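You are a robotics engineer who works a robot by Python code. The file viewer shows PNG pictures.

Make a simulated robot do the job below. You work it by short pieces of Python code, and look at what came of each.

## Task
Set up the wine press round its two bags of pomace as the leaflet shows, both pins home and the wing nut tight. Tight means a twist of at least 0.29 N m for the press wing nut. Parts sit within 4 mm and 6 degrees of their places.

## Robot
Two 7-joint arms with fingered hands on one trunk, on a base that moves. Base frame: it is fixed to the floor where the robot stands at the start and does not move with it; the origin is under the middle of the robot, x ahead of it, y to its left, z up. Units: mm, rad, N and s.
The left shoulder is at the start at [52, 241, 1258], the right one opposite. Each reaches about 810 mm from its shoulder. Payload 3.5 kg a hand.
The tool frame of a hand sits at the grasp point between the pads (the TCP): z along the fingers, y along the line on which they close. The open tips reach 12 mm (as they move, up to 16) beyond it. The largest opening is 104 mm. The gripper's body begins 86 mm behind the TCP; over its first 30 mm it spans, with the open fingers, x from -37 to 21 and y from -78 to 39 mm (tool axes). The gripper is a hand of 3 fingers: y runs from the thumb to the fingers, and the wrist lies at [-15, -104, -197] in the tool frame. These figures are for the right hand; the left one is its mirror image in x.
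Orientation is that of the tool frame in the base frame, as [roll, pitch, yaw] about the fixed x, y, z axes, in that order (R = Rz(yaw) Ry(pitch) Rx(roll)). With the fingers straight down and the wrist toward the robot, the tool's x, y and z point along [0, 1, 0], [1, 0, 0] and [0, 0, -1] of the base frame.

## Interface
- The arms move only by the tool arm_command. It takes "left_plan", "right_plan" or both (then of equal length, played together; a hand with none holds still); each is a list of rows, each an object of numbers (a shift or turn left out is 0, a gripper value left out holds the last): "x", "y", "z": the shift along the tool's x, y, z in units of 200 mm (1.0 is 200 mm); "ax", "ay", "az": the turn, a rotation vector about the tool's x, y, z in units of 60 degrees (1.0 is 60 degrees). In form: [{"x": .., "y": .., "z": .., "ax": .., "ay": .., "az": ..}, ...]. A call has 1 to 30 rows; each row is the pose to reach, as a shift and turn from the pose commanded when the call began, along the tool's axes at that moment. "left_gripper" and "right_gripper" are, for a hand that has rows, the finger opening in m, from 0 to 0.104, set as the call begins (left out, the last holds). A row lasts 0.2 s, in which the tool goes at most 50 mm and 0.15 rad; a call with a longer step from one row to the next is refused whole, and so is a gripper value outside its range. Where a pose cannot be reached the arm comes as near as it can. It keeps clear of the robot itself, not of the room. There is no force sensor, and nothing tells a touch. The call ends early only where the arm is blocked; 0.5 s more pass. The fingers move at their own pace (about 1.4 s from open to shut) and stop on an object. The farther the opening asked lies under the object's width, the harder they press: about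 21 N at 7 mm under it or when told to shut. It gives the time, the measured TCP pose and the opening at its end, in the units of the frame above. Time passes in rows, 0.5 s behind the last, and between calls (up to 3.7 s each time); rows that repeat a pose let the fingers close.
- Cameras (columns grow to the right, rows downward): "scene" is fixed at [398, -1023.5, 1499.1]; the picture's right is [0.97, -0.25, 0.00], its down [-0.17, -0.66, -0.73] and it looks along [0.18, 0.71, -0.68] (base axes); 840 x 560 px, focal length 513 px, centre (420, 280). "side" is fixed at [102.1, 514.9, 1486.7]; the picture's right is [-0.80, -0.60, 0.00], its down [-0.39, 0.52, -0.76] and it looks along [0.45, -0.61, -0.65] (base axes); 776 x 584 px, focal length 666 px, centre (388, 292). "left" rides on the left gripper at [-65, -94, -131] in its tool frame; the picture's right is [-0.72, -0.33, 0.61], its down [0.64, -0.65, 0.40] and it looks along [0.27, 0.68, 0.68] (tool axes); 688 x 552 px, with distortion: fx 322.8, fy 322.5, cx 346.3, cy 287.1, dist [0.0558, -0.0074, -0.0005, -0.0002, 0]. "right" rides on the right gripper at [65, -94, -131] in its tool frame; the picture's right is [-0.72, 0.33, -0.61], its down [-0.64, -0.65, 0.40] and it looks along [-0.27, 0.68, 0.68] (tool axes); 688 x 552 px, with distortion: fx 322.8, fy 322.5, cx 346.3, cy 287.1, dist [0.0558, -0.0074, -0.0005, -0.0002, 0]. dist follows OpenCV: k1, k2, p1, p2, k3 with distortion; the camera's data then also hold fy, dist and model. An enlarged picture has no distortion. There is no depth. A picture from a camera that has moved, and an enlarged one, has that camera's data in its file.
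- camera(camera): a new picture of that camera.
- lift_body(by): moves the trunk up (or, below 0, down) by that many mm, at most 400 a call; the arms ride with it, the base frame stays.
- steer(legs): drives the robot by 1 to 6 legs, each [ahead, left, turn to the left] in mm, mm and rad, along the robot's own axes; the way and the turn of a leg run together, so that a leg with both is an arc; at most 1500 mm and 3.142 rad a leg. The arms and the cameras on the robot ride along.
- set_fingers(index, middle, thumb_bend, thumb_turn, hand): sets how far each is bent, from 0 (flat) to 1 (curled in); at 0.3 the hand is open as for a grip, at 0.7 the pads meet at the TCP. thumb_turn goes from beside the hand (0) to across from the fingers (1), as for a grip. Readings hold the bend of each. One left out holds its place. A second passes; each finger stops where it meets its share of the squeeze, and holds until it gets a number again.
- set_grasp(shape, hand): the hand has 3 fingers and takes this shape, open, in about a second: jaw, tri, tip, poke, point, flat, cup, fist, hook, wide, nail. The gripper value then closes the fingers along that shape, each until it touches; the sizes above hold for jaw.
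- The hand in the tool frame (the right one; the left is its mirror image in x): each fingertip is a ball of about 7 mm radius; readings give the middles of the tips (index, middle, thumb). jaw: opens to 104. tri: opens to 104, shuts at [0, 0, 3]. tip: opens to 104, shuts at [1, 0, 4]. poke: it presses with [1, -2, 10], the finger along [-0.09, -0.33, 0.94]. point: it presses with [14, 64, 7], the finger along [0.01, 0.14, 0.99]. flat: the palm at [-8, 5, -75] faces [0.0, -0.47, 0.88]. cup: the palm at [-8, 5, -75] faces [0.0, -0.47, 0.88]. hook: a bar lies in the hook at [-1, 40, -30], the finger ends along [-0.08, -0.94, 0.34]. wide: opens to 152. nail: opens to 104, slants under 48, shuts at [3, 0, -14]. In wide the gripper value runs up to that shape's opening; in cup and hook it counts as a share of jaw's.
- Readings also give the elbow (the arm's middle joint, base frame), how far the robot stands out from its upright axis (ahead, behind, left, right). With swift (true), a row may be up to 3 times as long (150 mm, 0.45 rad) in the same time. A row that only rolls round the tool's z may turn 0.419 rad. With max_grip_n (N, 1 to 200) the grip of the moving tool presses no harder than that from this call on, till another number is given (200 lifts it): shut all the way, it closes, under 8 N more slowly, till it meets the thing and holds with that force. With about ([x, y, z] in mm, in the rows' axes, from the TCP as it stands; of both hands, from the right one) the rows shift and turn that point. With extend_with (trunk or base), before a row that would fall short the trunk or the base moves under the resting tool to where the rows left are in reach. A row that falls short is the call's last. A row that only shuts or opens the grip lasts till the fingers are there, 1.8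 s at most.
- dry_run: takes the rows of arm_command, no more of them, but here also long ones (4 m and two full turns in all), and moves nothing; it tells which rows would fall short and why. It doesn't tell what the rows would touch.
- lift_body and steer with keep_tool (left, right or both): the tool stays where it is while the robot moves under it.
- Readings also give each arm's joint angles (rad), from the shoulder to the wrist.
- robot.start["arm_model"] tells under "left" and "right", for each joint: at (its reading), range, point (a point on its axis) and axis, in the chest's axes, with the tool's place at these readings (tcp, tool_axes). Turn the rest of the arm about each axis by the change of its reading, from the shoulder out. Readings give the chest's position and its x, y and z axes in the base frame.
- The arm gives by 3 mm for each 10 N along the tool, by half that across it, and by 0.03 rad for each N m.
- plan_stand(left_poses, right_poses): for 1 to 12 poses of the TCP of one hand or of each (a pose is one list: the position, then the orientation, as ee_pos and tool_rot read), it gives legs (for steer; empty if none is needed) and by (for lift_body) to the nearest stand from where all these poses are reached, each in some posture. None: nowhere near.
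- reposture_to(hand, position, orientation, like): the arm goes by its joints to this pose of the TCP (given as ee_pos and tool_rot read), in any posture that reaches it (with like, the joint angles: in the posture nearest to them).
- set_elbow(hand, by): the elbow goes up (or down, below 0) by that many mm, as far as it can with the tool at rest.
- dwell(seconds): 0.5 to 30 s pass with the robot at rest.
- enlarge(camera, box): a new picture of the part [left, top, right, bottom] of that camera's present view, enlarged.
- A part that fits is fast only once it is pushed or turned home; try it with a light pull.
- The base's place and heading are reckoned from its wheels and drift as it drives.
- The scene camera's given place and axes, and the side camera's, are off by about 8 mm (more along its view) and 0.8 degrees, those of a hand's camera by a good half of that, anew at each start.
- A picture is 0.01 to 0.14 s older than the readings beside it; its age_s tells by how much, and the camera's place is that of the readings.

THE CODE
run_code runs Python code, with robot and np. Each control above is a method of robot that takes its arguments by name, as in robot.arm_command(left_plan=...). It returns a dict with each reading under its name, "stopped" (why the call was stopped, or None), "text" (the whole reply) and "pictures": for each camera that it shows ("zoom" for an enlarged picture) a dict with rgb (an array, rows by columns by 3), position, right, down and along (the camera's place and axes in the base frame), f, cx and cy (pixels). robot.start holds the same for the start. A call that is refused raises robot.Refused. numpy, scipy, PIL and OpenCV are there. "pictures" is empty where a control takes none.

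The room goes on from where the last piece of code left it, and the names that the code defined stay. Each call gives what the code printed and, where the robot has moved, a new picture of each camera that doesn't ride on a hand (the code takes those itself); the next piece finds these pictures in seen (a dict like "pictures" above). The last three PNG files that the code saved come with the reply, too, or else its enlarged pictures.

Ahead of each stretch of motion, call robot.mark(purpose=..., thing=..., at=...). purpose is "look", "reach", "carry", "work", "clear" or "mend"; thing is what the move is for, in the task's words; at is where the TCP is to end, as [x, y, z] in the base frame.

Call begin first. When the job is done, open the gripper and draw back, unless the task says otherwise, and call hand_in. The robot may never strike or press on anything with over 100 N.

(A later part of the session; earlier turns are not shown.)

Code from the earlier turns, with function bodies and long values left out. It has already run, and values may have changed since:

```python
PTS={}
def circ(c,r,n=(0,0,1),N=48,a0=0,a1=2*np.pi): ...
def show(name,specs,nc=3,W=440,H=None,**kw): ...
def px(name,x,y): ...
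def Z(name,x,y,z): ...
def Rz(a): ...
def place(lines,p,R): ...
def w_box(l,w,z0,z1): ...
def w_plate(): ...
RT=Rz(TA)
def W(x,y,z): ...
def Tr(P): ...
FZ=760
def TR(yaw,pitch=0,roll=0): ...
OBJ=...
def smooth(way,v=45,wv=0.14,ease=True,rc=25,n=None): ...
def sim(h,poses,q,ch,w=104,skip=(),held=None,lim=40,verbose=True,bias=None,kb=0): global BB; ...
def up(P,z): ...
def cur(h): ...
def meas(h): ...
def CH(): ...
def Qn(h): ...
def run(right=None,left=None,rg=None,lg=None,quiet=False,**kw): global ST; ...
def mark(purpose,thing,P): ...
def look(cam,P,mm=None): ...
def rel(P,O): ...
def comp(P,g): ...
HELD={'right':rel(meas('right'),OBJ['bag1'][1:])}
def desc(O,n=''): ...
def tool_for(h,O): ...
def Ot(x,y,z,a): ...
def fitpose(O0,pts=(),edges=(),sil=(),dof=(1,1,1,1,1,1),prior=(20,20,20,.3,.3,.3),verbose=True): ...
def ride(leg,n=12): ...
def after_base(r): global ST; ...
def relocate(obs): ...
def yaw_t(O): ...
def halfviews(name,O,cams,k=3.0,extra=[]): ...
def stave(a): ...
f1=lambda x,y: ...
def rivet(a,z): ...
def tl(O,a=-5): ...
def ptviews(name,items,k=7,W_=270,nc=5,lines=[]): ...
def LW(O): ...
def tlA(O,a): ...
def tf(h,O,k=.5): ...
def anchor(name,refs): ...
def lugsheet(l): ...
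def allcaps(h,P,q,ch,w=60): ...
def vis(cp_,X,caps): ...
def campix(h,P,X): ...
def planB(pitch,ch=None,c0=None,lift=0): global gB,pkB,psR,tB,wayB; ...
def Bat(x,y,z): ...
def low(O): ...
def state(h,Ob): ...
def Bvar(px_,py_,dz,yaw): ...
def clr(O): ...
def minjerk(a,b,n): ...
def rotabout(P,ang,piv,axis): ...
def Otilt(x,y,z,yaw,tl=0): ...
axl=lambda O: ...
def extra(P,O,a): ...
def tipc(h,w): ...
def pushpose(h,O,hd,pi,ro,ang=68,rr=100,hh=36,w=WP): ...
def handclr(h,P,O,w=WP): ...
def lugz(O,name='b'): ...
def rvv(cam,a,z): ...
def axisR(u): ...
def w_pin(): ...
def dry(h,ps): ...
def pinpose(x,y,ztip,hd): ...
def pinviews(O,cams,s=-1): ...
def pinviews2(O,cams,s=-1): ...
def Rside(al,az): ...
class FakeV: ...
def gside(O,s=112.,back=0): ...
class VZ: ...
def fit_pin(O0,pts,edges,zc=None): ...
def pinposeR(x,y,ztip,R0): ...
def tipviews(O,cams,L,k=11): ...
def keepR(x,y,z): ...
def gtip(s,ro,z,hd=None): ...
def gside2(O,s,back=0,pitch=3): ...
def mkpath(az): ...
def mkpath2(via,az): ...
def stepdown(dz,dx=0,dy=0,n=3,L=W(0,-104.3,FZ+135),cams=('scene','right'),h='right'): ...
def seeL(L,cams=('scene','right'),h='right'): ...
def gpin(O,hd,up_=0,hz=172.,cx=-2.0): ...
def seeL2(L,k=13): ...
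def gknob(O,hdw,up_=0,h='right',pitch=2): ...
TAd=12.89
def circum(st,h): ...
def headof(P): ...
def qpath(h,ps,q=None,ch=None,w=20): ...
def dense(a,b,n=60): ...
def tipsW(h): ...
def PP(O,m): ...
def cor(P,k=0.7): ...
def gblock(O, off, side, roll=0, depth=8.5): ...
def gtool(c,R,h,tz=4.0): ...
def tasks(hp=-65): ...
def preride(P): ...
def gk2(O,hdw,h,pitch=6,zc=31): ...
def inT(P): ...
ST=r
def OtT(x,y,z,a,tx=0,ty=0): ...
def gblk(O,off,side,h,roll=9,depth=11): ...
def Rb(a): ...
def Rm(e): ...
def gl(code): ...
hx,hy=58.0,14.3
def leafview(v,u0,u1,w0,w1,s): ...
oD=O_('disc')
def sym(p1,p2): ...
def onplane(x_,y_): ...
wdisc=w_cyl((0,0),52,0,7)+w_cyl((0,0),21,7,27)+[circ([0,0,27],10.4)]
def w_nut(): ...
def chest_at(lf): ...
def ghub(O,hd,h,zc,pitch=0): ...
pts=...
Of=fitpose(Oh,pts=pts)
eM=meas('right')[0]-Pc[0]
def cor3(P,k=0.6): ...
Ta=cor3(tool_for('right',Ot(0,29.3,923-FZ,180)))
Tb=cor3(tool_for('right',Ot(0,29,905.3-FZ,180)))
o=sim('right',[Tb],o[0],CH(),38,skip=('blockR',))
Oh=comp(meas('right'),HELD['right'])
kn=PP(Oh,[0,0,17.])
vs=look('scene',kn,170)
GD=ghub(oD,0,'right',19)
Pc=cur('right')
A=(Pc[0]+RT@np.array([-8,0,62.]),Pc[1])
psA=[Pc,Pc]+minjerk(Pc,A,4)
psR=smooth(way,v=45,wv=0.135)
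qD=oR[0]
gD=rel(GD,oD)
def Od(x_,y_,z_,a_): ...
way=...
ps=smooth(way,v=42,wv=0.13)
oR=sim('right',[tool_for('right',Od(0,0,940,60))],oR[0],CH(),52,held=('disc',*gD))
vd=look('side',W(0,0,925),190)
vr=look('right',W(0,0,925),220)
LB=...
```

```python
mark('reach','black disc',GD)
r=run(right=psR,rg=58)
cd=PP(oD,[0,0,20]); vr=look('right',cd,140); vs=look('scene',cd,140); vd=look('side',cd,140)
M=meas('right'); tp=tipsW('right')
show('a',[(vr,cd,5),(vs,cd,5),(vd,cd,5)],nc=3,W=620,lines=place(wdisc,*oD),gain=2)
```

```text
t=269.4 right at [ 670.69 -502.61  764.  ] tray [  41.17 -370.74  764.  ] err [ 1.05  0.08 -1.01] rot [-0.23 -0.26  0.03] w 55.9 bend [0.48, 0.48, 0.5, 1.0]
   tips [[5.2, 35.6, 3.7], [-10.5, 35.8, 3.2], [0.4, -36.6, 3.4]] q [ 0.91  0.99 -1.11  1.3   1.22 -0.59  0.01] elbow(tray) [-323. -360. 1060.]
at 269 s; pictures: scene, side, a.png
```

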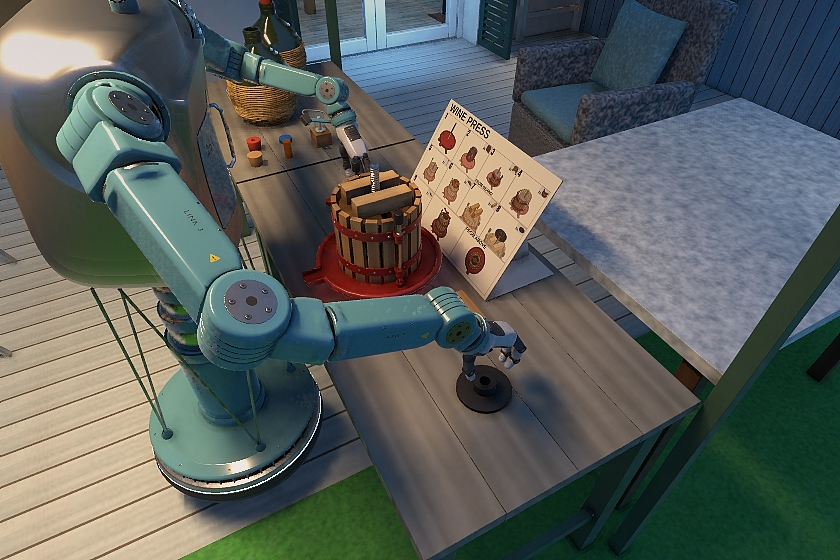

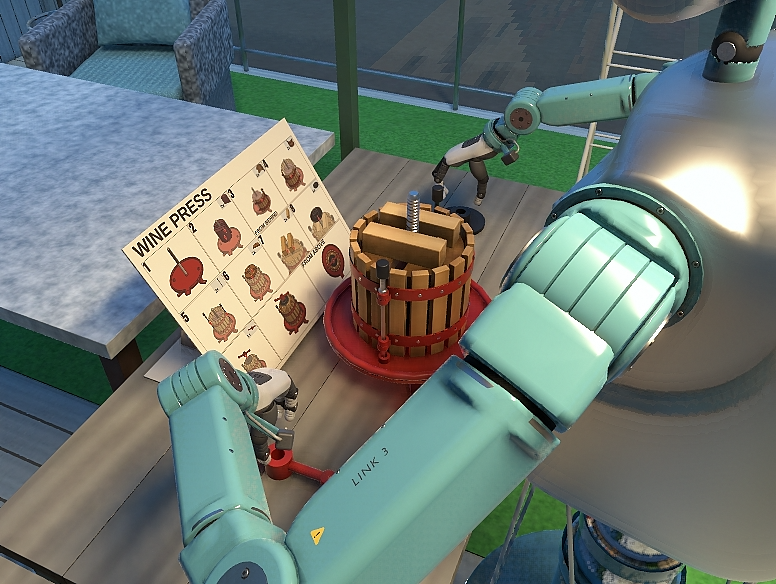

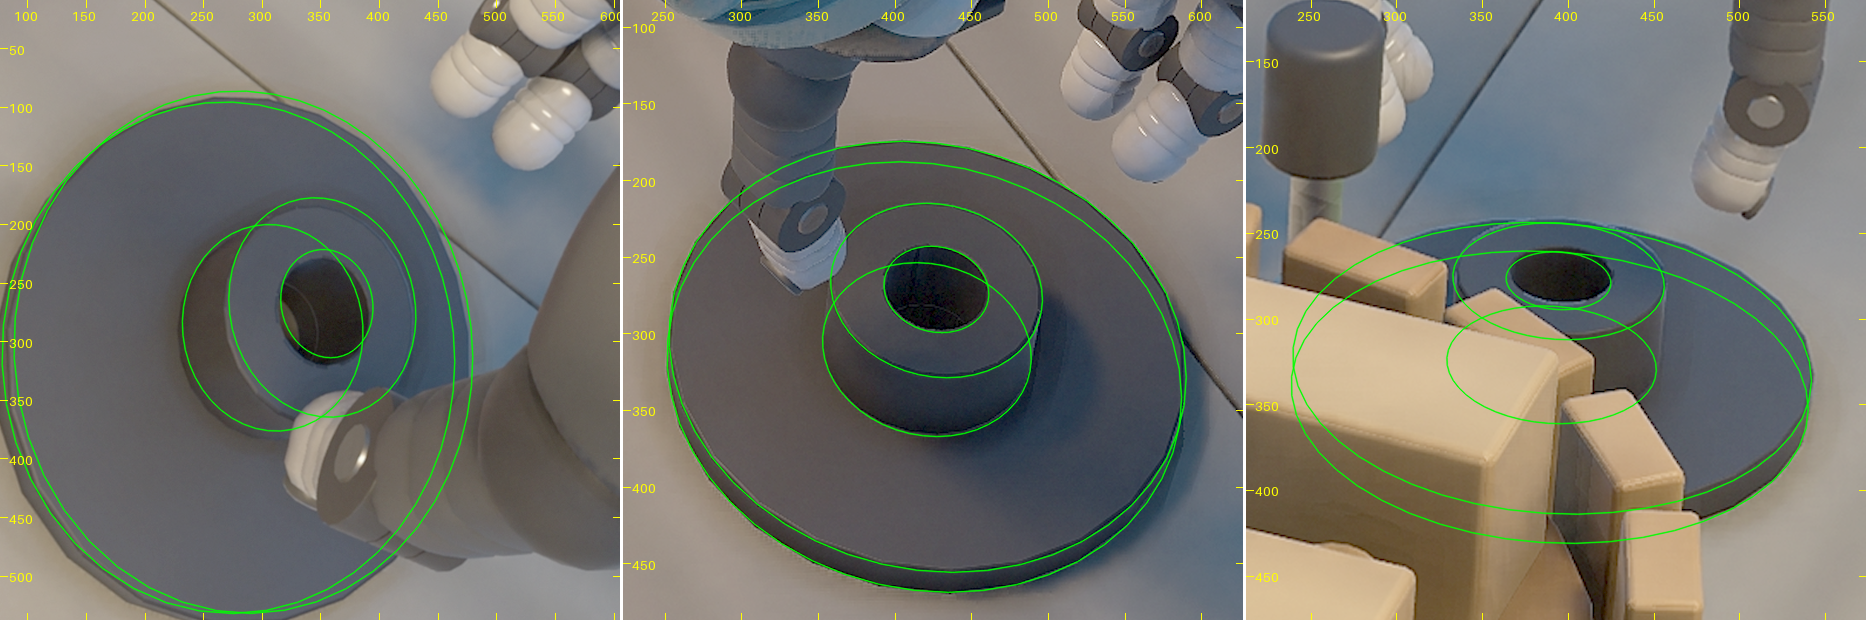

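```python
eM=meas('right')[0]-cur('right')[0]
Gc=cor3((GD[0]+GD[1]@np.array([-0.3,-0.6,0])+np.array([0,0,0.4]),GD[1]),0.7)
r=run(right=minjerk(cur('right'),Gc,4))
r=run(right=[Gc]*3,rg=33)
print(circum(ST,'right'))
vr=look('right',cd,140); vs=look('scene',cd,140); vd=look('side',cd,140)
show('a',[(vr,cd,5),(vs,cd,5),(vd,cd,5)],nc=3,W=620,lines=place(wdisc,*oD),gain=2)
```

```text
t=270.7 right at [ 669.97 -505.4   722.8 ] tray [  39.84 -373.3   722.8 ] err [ 1.58 -2.24 -1.33] rot [-0.23 -0.26  0.14] w 55.9 bend [0.48, 0.48, 0.5, 1.0]
   tips [[5.2, 35.6, 3.7], [-10.5, 35.8, 3.2], [0.4, -36.6, 3.4]] q [ 0.87  0.91 -1.11  1.16  1.27 -0.51 -0.11] elbow(tray) [-313. -345. 1041.]
t=272.5 right at [ 670.17 -505.6   723.1 ] tray [  39.99 -373.54  723.1 ] err [ 1.78 -2.44 -1.03] rot [-0.32 -0.4   0.03] w 34.6 bend [0.55, 0.57, 0.57, 1.0]
   tips [[6.2, 26.1, 4.6], [-11.2, 25.2, 4.0], [0.0, -24.8, 2.5]] q [ 0.87  0.91 -1.11  1.16  1.27 -0.51 -0.1 ] elbow(tray) [-313. -345. 1041.]
(array([-1.2,  1.2]), np.float64(26.0))
at 272 s; pictures: scene, side, a.png
```

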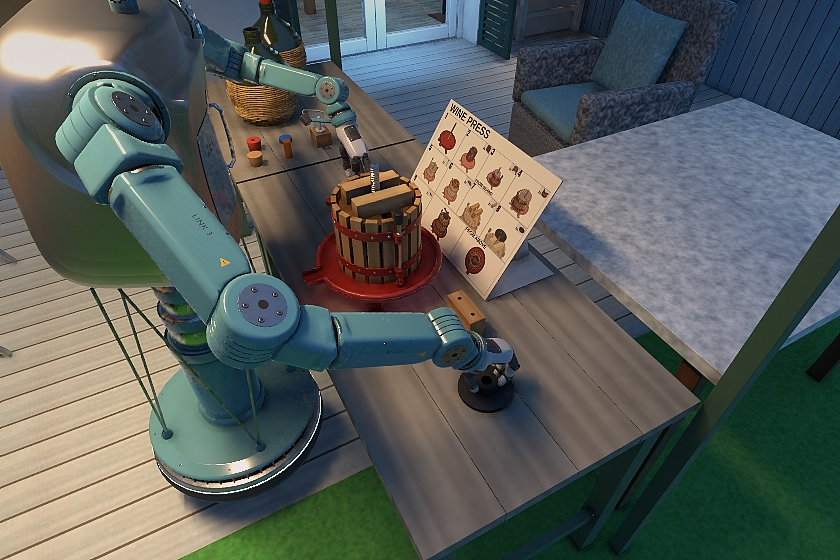

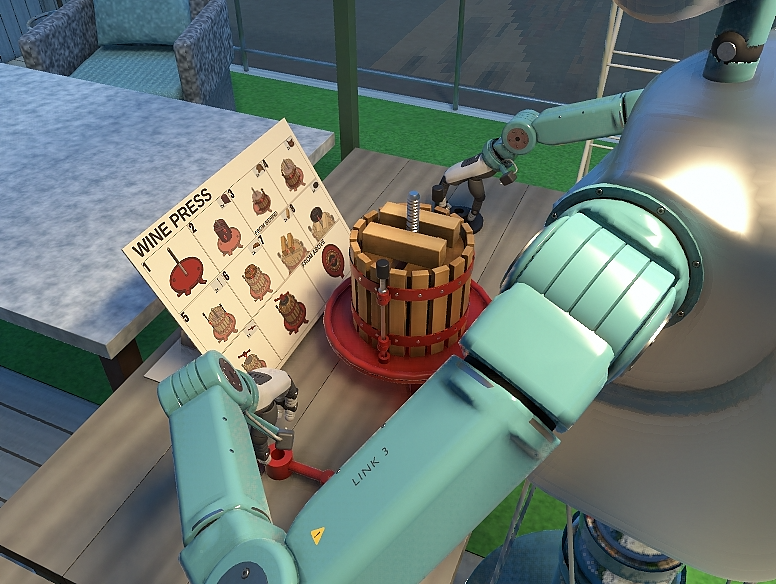

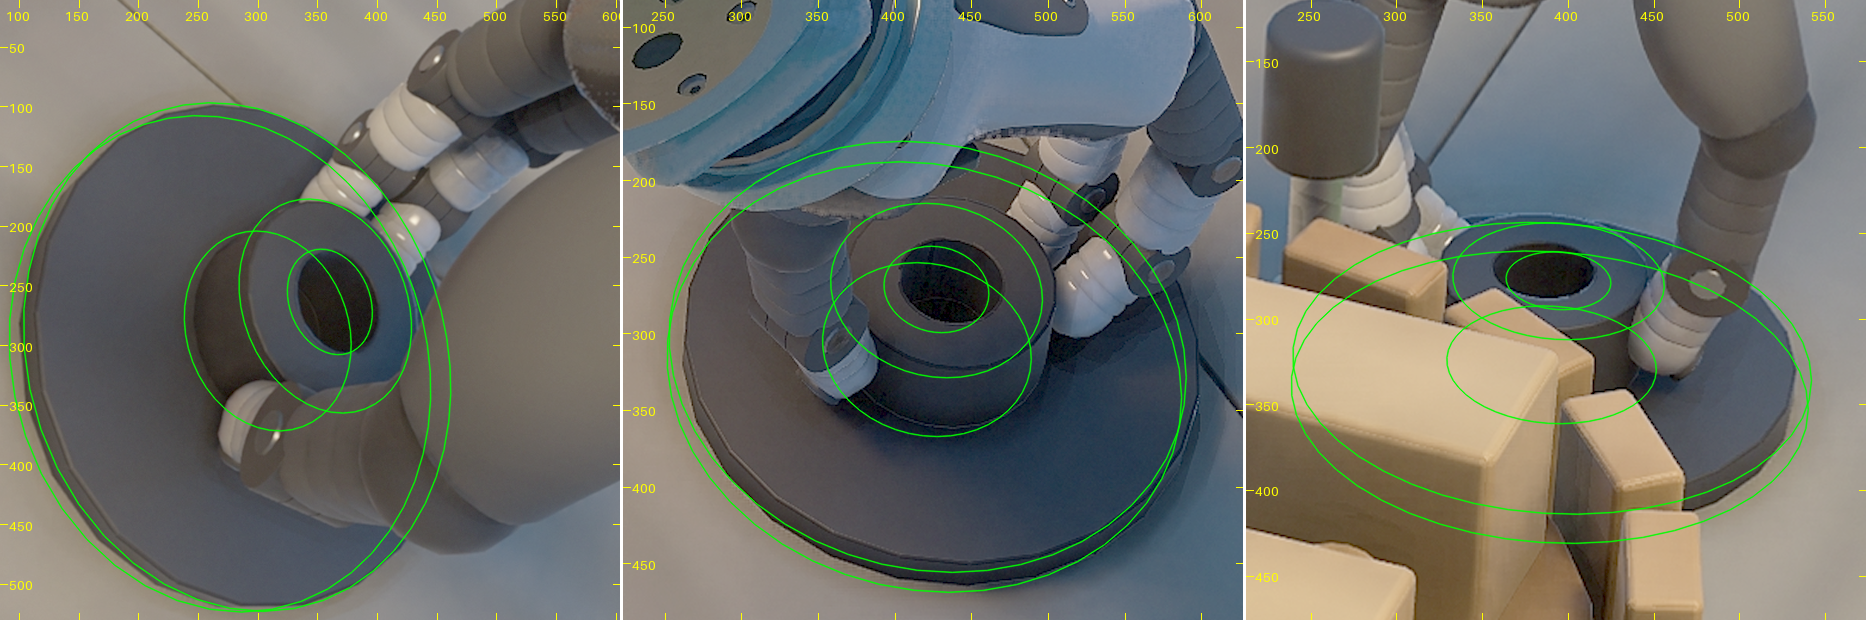

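```python
oD2=(W(42.0,-372.7,700.6),oD[1]); gD=rel(meas('right'),oD2); HELD['right']=gD; print(gD[0])
Pc=cur('right')
way=[Pc,up(Pc,70),tool_for('right',Od(35,-290,920,15)),tool_for('right',Od(15,-130,1025,42)),tool_for('right',Od(0,-18,1028,58)),tool_for('right',Od(0,0,1009,60))]
ps=smooth(way,v=42,wv=0.13); oR=sim('right',ps,Qn('right'),CH(),36,held=('disc',*gD))
mark('carry','black disc',tool_for('right',Od(0,0,940,60)))
r=run(right=ps)
print(circum(ST,'right'))
Oh=comp(meas('right'),gD); desc(Oh); kn=PP(Oh,[0,0,5]); LD=place(wdisc,*Oh)
vr=look('right',kn,150); vd=look('side',kn,150); vs=look('scene',kn,150); vl=look('left',kn,150)
show('a',[(vr,kn,5),(vd,kn,5),(vs,kn,5)],nc=3,W=640,lines=LD+[circ(PTS['sptop'],6.2)],gain=2)
```

```text
[ 1.    1.88 22.5 ]
right rows 16 ikerr 0.1 q_end [ 1.42  0.63 -1.07  2.02  1.48 -1.31 -0.  ] margin [1.52 1.03 1.46 0.5  1.33 0.68 2.95] elbow_end(tray) [-195. -310. 1125.] maxdq 0.12
    [(22.1, 'disc-spindle', 15), (26.9, 'tip-spindle', 15), (31.3, 'tip-table', 0)]
t=276.2 right at [ 546.56 -152.06 1028.9 ] tray [  -1.64   -1.33 1028.9 ] err [-1.51  0.5  -2.6 ] rot [-0.34 -0.32 -0.07] w 32.4 bend [0.57, 0.57, 0.58, 1.0]
   tips [[6.2, 24.6, 4.0], [-11.2, 23.3, 4.0], [0.2, -23.2, 2.9]] q [ 1.43  0.63 -1.09  2.03  1.47 -1.3   0.01] elbow(tray) [-194. -309. 1125.]
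(array([-0.8,  1.2]), np.float64(24.4))
 tray pos [  -1.27    0.67 1006.39] above floor 245.9 yaw 47.04 up axis (deg, tray x,y) [-0.23  0.4 ]
out of view left [  45.88 -384.42]
at 276 s; pictures: scene, side, a.png
```

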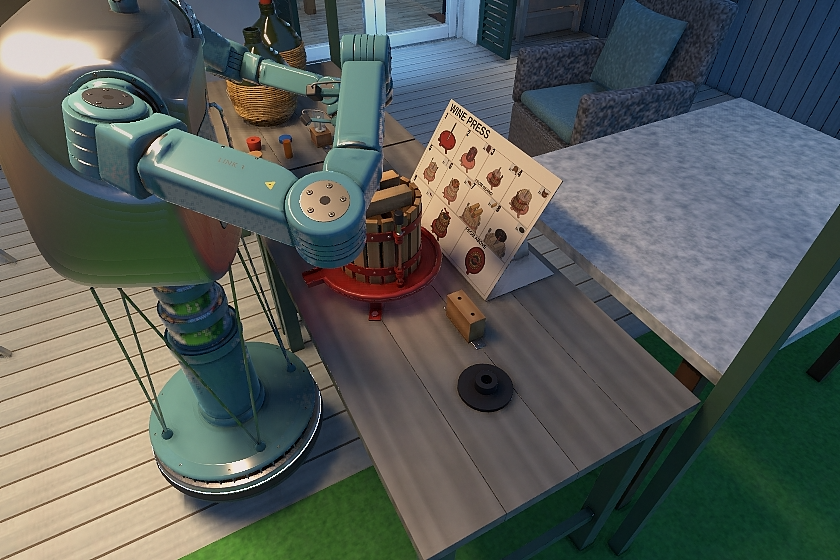

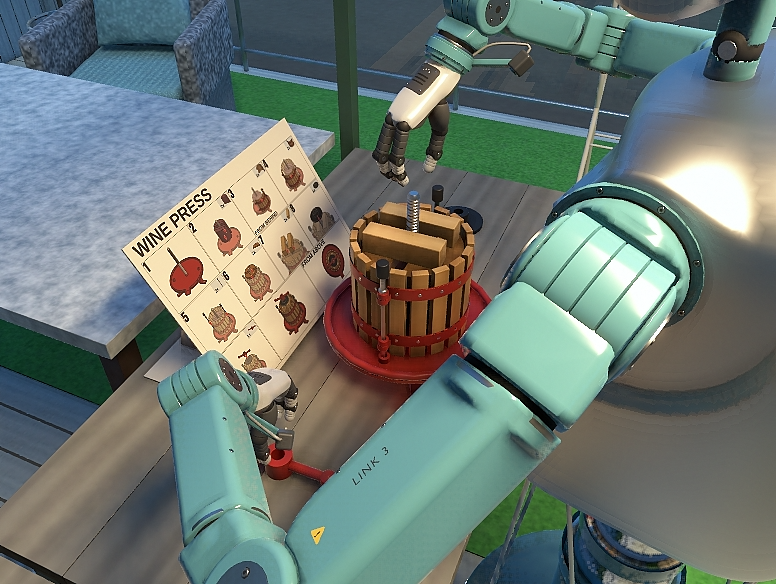

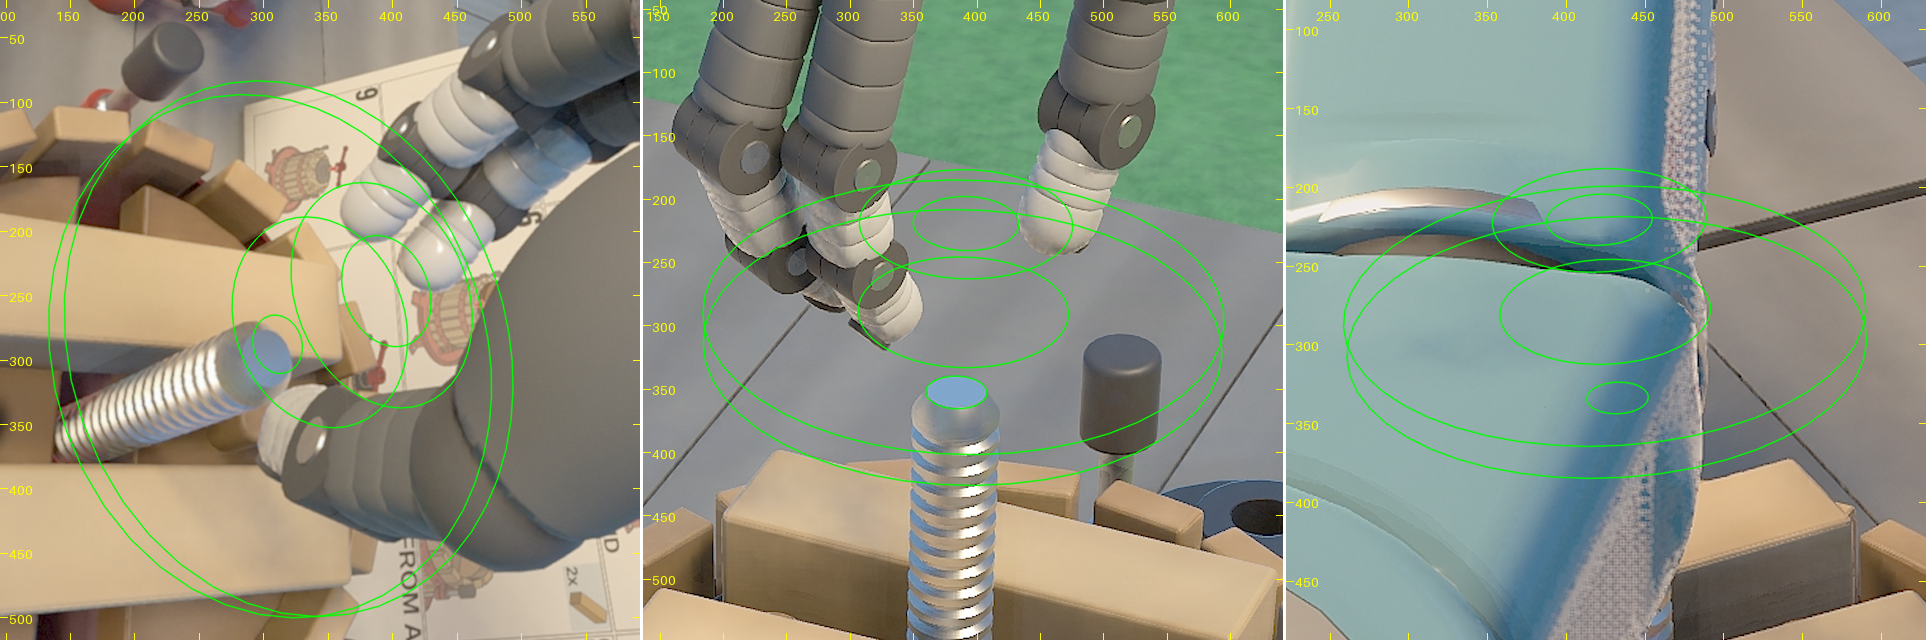

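```python
cd=PP(oD2,[0,0,20]); vs=look('scene',cd,130); vd=look('side',cd,130)
show('a',[(vs,cd,6),(vd,cd,6)],nc=2,W=760,lines=place(wdisc,*oD2),gain=2.2)
```

```text
at 276 s; pictures: a.png
```

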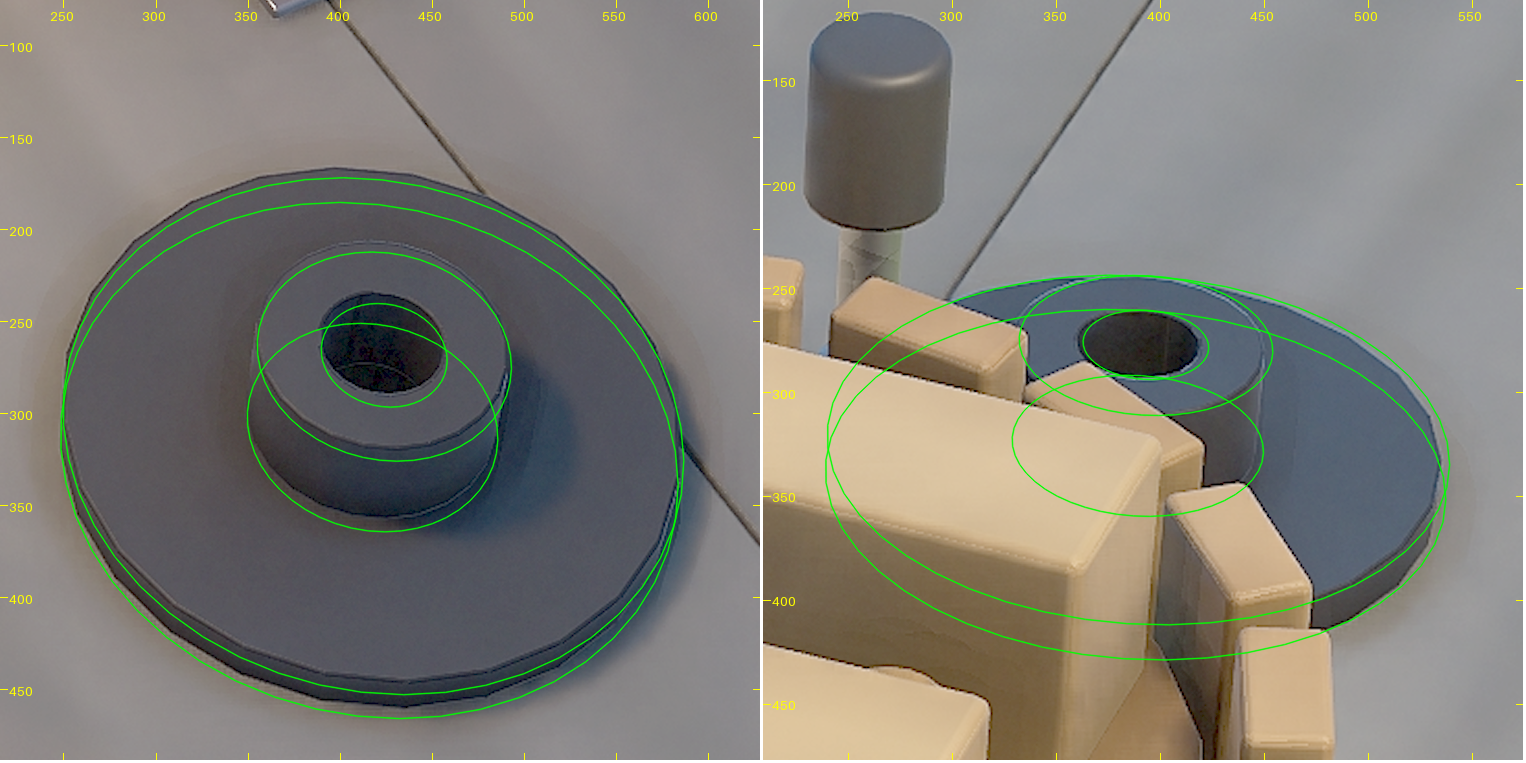

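```python
hc=Z('a',382,343,727.5); print(Tr(hc))
oD3=(np.r_[hc[:2],700.2],oD[1]); OBJ['disc']=('disc',*oD3)
R_=TR(0+TAd); GD=(PP(oD3,[0,0,19.3])-R_@np.array([-1.2,0.8,3.8]),R_)
Gc=(GD[0]-np.array([1.2,-1.4,-1.1]),GD[1])
Pc=cur('right')
way=[Pc,(W(5,-60,1040),TR(52+TAd)),(W(25,-270,940),TR(20+TAd)),up(Gc,110),up(Gc,40),Gc]
ps=smooth(way,v=45,wv=0.13); oR=sim('right',ps,Qn('right'),CH(),58)
mark('mend','black disc',GD)
r=run(right=ps,rg=58)
cd=PP(oD3,[0,0,20]); vr=look('right',cd,110); vs=look('scene',cd,110); vd=look('side',cd,110)
M=meas('right'); print((M[1].T@(PP(oD3,[0,0,19.3])-M[0])).round(1))
show('a',[(vr,cd,6),(vs,cd,6),(vd,cd,6)],nc=3,W=620,lines=place(wdisc,*oD3)[2:],gain=2)
```

```text
[  43.08 -370.59  727.5 ]
right rows 14 ikerr 0.1 q_end [ 0.88  0.91 -1.12  1.17  1.26 -0.52 -0.08] margin [1.54 1.09 1.44 0.5  1.35 0.7  2.92] elbow_end(tray) [-313. -345. 1041.] maxdq 0.12
    [(2.7, 'tip-disc', 13), (9.7, 'tip-table', 13), (12.4, 'idx-disc', 13), (15.2, 'thb-disc', 13), (15.8, 'mid-disc', 13), (24.1, 'mid-table', 13), (25.1, 'idx-table', 13), (28.3, 'tip-spindle', 0), (33.6, 'thb-table', 13)]
t=279.5 right at [ 672.31 -499.62  721.9 ] tray [  43.41 -368.19  721.9 ] err [ 2.04  0.03 -2.5 ] rot [-0.01 -0.21  0.03] w 56.8 bend [0.48, 0.48, 0.49, 1.0]
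   tips [[6.5, 36.6, 4.4], [-11.5, 35.9, 4.2], [-0.5, -37.3, 2.6]] q [ 0.87  0.9  -1.12  1.16  1.26 -0.51 -0.09] elbow(tray) [-312. -343. 1039.]
[-2.4 -0.3  2.4]
at 280 s; pictures: scene, side, a.png
```

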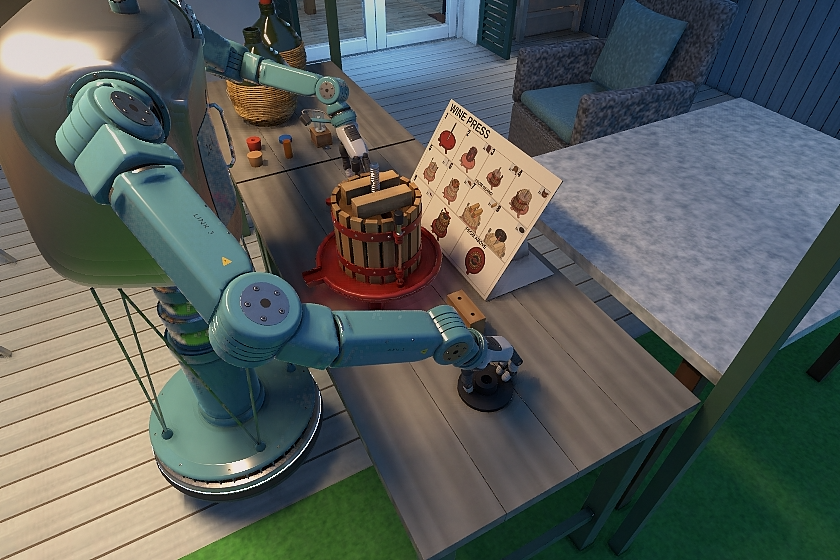

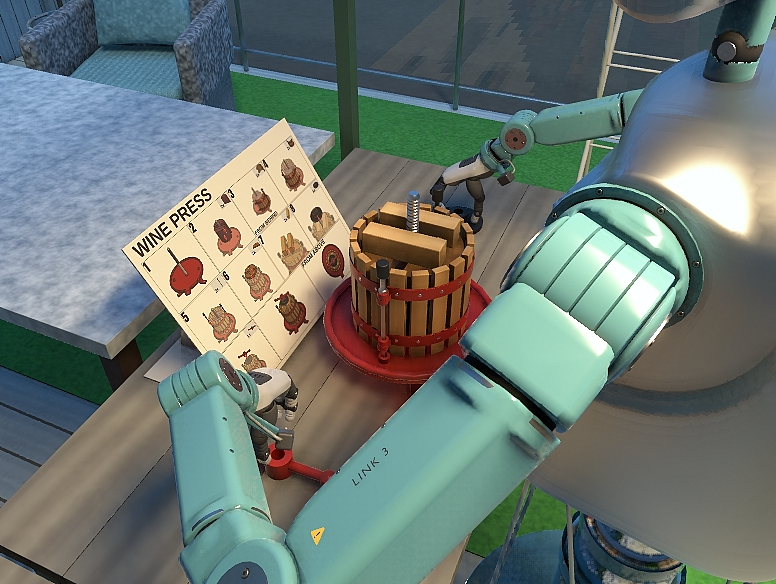

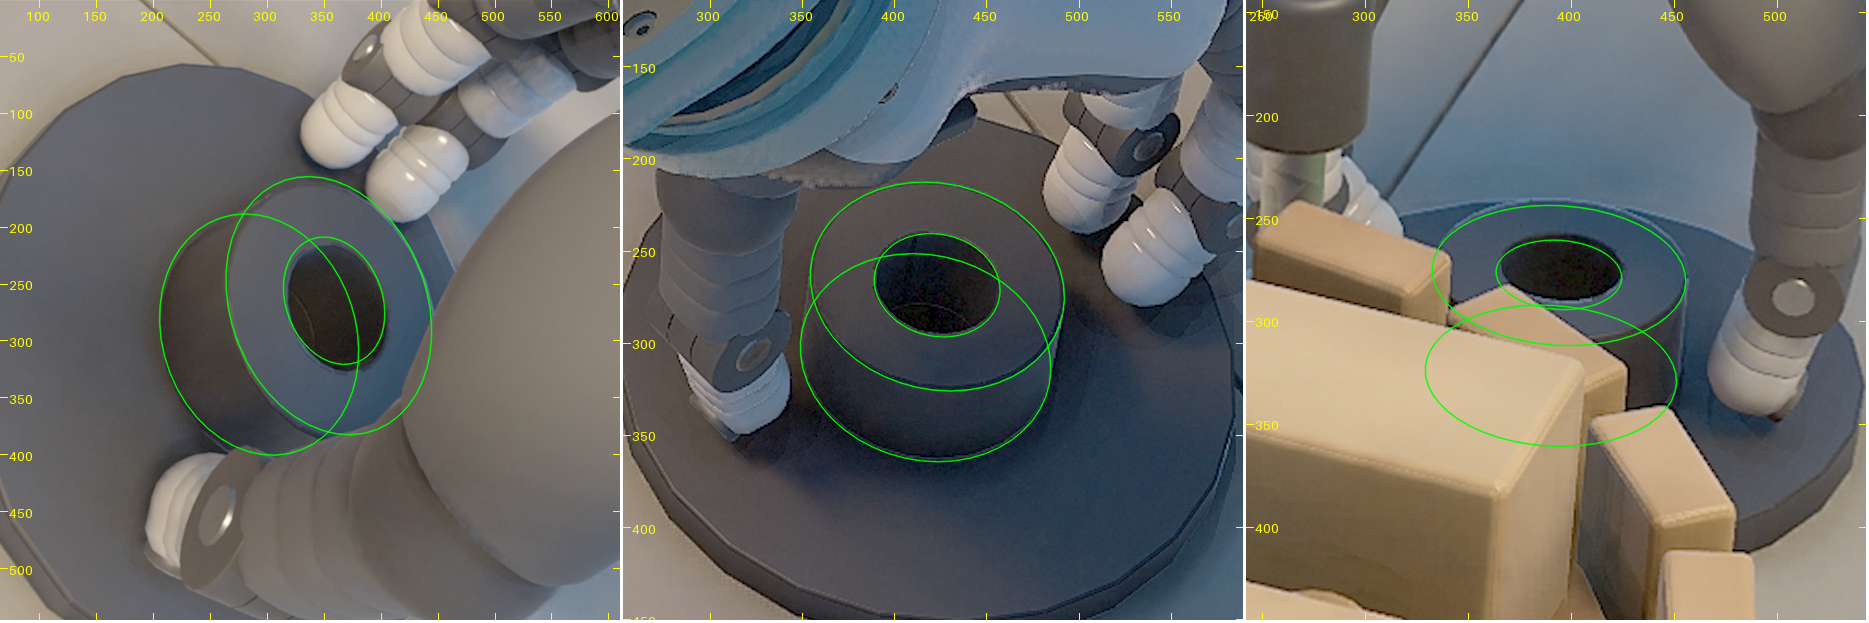

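```python
Pc=cur('right'); G2=(Pc[0]+RT@np.array([-0.6,-0.6,2.0]),Pc[1])
r=run(right=[G2]*4,rg=0,max_grip_n=35)
print(circum(ST,'right'))
vr=look('right',cd,110); vs=look('scene',cd,110); vd=look('side',cd,110)
show('a',[(vr,cd,6),(vs,cd,6),(vd,cd,6)],nc=3,W=620,lines=place(wdisc,*oD3)[2:],gain=2)
```

```text
t=280.8 right at [ 672.41 -499.12  724.4 ] tray [  43.63 -367.72  724.4 ] err [ 2.59  1.24 -2.  ] rot [-0.01 -0.21  0.03] w 35.6 bend [0.58, 0.58, 0.55, 1.0]
   tips [[5.9, 22.3, 3.8], [-11.4, 22.9, 4.3], [-0.2, -27.0, 3.1]] q [ 0.88  0.91 -1.12  1.16  1.26 -0.52 -0.09] elbow(tray) [-311. -342. 1039.]
(array([-3.6, -1.6]), np.float64(25.7))
at 281 s; pictures: scene, side, a.png
```

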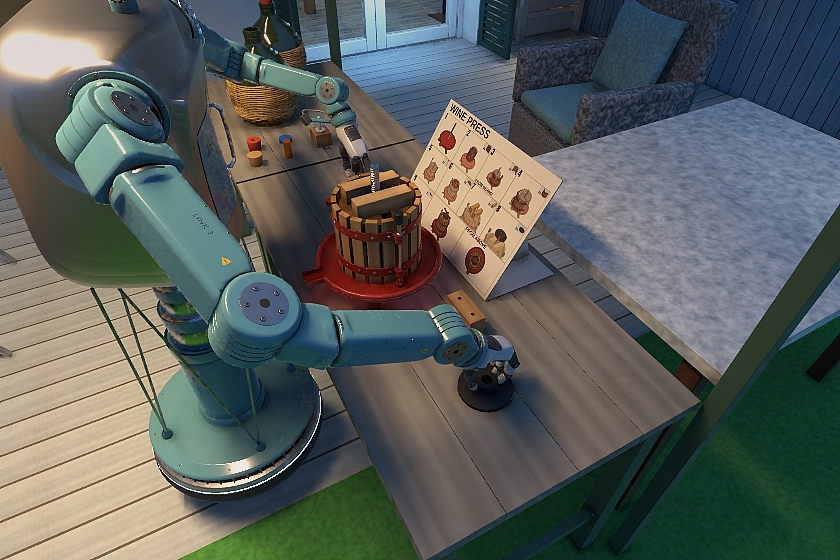

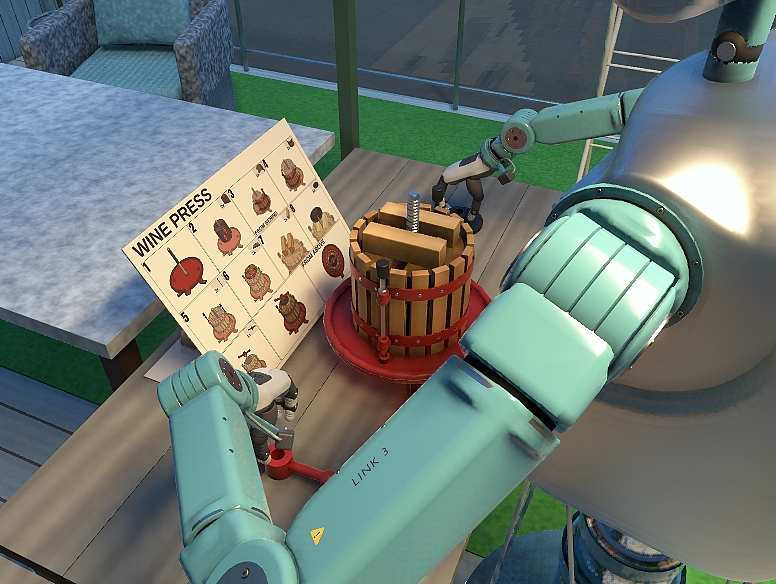

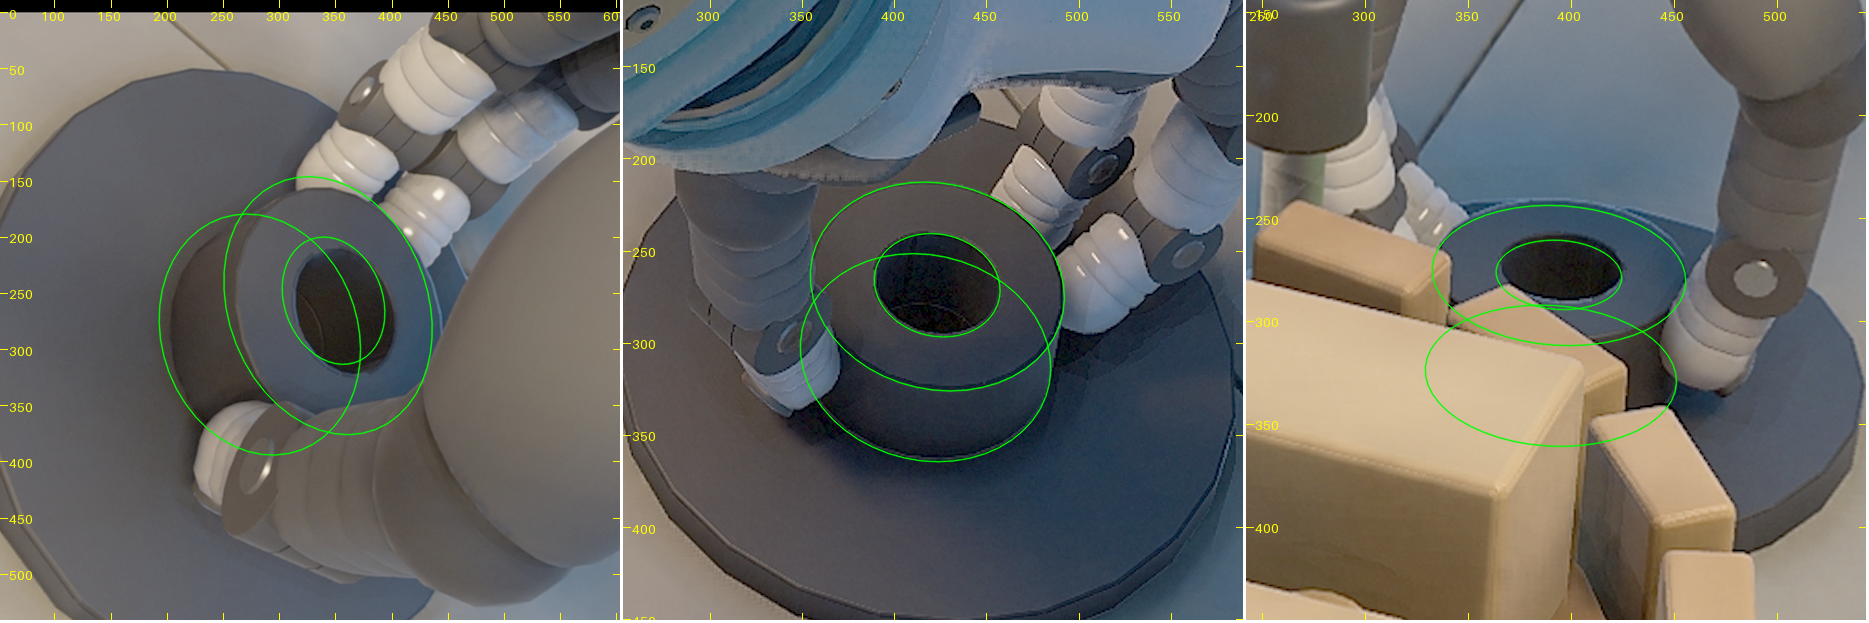

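```python
Pc=cur('right'); A=up(Pc,18)
mark('carry','black disc',tool_for('right',Od(0,0,940,60)))
r=run(right=[Pc]+minjerk(Pc,A,4))
print(circum(ST,'right'))
gD=rel((meas('right')[0]-np.array([0,0,18.]),meas('right')[1]),oD3)
Oh=up(oD3,18); cd=PP(Oh,[0,0,14])
vr=look('right',cd,130); vs=look('scene',cd,130); vd=look('side',cd,130)
show('a',[(vr,cd,5.2),(vs,cd,5.2),(vd,cd,5.2)],nc=3,W=620,lines=place(wdisc,*Oh),gain=2)
```

```text
t=282.3 right at [ 672.5  -501.12  742.6 ] tray [  43.26 -369.69  742.6 ] err [ 2.68 -0.76 -1.8 ] rot [-0.01 -0.21  0.03] w 31.3 bend [0.58, 0.58, 0.56, 1.0]
   tips [[5.9, 22.3, 3.8], [-11.4, 22.9, 4.3], [0.2, -25.8, 3.4]] q [ 0.89  0.94 -1.11  1.23  1.24 -0.56 -0.04] elbow(tray) [-320. -352. 1051.]
(array([-3.6, -1. ]), np.float64(25.1))
at 282 s; pictures: scene, side, a.png
```

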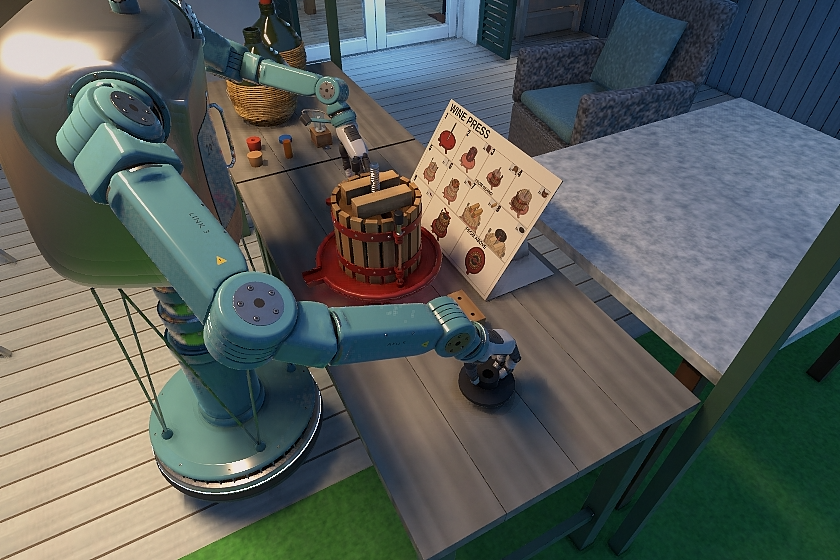

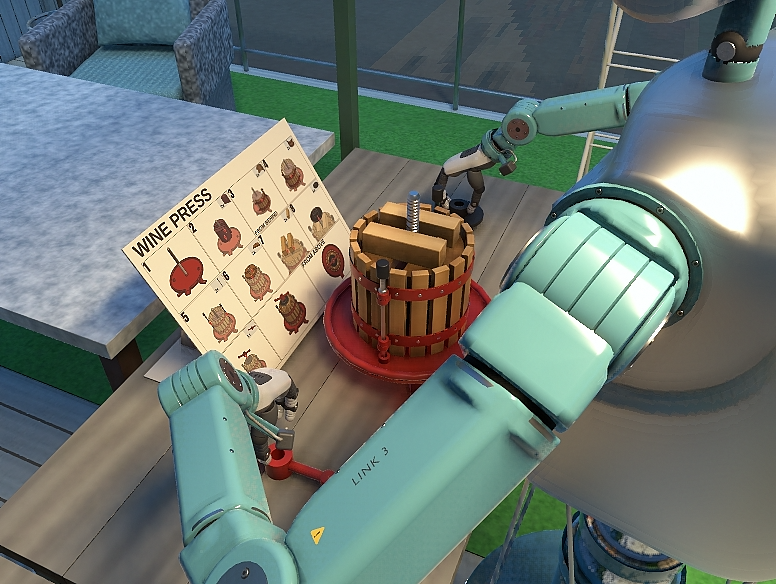

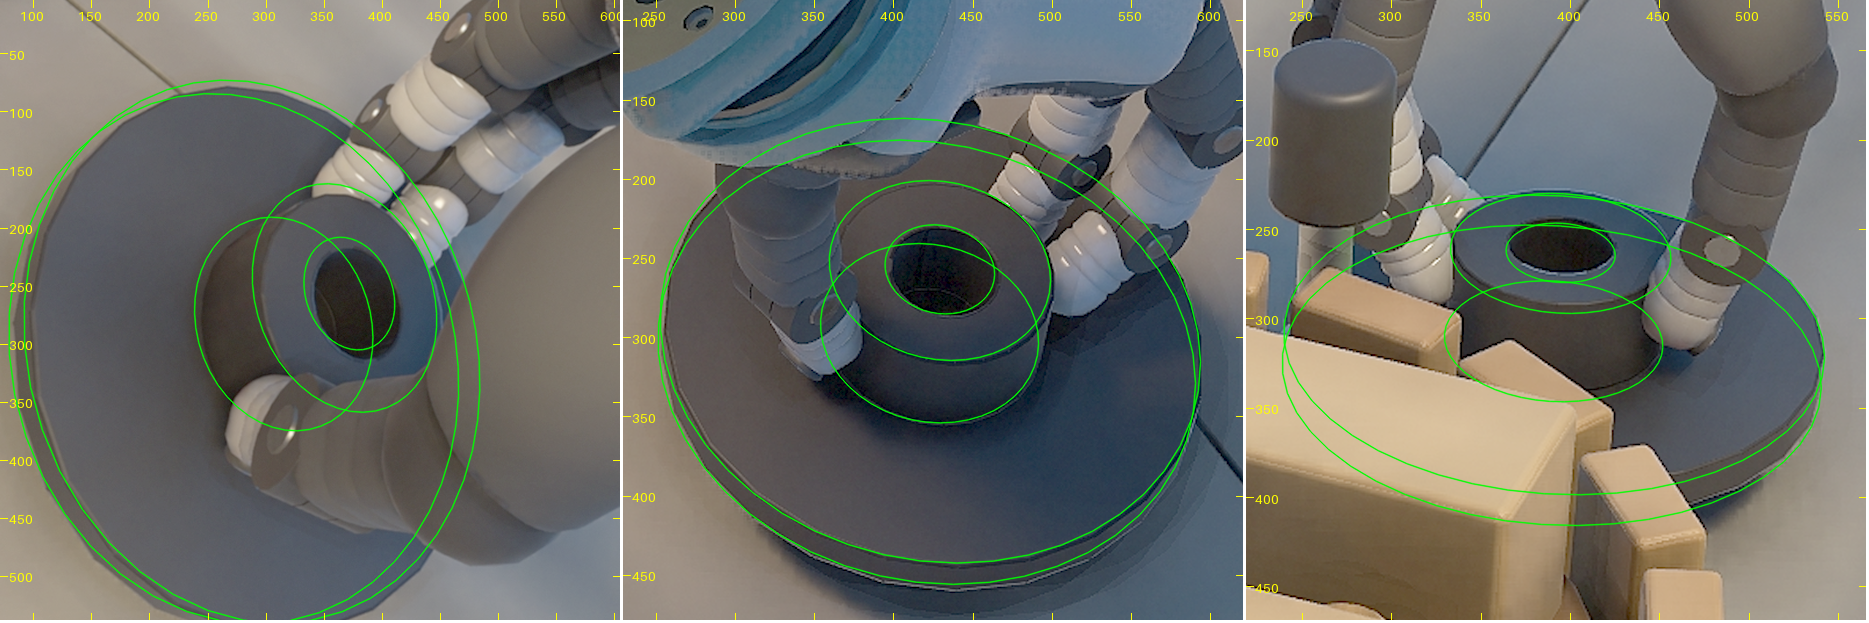

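```python
HELD['right']=gD; print(gD[0])
Pc=cur('right')
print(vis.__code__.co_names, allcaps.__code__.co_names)
cps={'scene':np.array([398,-1023.5,1499.1]),'side':np.array([102.1,514.9,1486.7])}
for a_ in [10,20,30,40]:
    way=[Pc,up(Pc,55),tool_for('right',Od(38,-290,920,a_*0.25)),tool_for('right',Od(18,-130,1022,a_*0.7)),tool_for('right',Od(0,-18,1026,a_*0.97)),tool_for('right',Od(0,0,1006,a_))]
    ps=smooth(way,v=42,wv=0.13); oR=sim('right',ps,Qn('right'),CH(),36,held=('disc',*gD))
    caps=allcaps('right',ps[-1],oR[0],CH(),36)
    print(a_,[[round(float(vis(cps[c_],W(x_,y_,z_),caps)),0) for x_,y_,z_ in [(0,0,1033),(45,-20,1010),(-45,20,1010),(-20,-45,1010),(0,0,960)]] for c_ in cps])
```

```text
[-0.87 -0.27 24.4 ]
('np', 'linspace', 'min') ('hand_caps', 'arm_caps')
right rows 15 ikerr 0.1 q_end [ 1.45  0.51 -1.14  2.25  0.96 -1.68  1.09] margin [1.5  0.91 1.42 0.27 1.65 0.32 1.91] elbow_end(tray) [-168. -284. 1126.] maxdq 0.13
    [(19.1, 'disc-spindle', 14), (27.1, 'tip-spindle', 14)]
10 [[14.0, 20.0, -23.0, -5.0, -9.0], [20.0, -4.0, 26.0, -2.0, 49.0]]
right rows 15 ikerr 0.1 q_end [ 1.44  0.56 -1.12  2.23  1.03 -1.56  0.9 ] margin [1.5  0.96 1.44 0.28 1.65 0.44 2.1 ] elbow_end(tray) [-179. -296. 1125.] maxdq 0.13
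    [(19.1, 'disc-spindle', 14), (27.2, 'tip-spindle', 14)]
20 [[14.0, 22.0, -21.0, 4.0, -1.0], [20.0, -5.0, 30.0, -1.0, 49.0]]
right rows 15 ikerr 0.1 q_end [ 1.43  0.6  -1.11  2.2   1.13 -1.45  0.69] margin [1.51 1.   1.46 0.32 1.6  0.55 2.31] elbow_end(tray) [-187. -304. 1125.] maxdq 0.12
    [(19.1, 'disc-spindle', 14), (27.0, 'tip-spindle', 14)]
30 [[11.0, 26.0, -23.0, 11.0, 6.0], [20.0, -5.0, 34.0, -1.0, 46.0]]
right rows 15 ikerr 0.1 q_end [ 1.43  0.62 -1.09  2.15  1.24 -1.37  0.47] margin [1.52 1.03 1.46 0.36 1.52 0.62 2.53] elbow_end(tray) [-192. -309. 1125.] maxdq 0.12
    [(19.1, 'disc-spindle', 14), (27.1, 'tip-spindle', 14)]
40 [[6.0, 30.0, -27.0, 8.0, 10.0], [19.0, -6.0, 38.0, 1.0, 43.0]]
at 282 s; pictures: none, as the robot has not moved
```

```python
aD=28
way=[Pc,up(Pc,55),tool_for('right',Od(38,-290,920,aD*0.25)),tool_for('right',Od(18,-130,1022,aD*0.7)),tool_for('right',Od(0,-18,1028,aD*0.97)),tool_for('right',Od(0,0,1007,aD))]
ps=smooth(way,v=40,wv=0.13)
r=run(right=ps)
print(circum(ST,'right'))
Oh=comp(meas('right'),gD); desc(Oh); kn=PP(Oh,[0,0,0]); LD=place(wdisc,*Oh)
vr=look('right',kn,190); vd=look('side',kn,150); vs=look('scene',kn,150)
LS=[circ(PTS['sptop'],6.2)]
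show('a',[(vr,kn,4),(vd,kn,5),(vs,kn,5)],nc=3,W=640,lines=LD+LS,gain=2)
```

```text
t=286.0 right at [ 546.08 -148.85 1029.4 ] tray [  -1.39    1.89 1029.4 ] err [-1.33  0.74 -2.  ] rot [-0.02 -0.32  0.13] w 31.3 bend [0.58, 0.58, 0.56, 1.0]
   tips [[5.9, 22.3, 3.8], [-12.1, 22.7, 3.8], [0.2, -25.8, 3.4]] q [ 1.43  0.59 -1.12  2.2   1.09 -1.46  0.73] elbow(tray) [-187. -305. 1126.]
chest moved [-1.7  0.3  1.9]
(array([-3.6, -1. ]), np.float64(25.1))
 tray pos [  -0.99    0.98 1005.  ] above floor 244.6 yaw 15.24 up axis (deg, tray x,y) [-0.31  0.09]
at 286 s; pictures: scene, side, a.png
```

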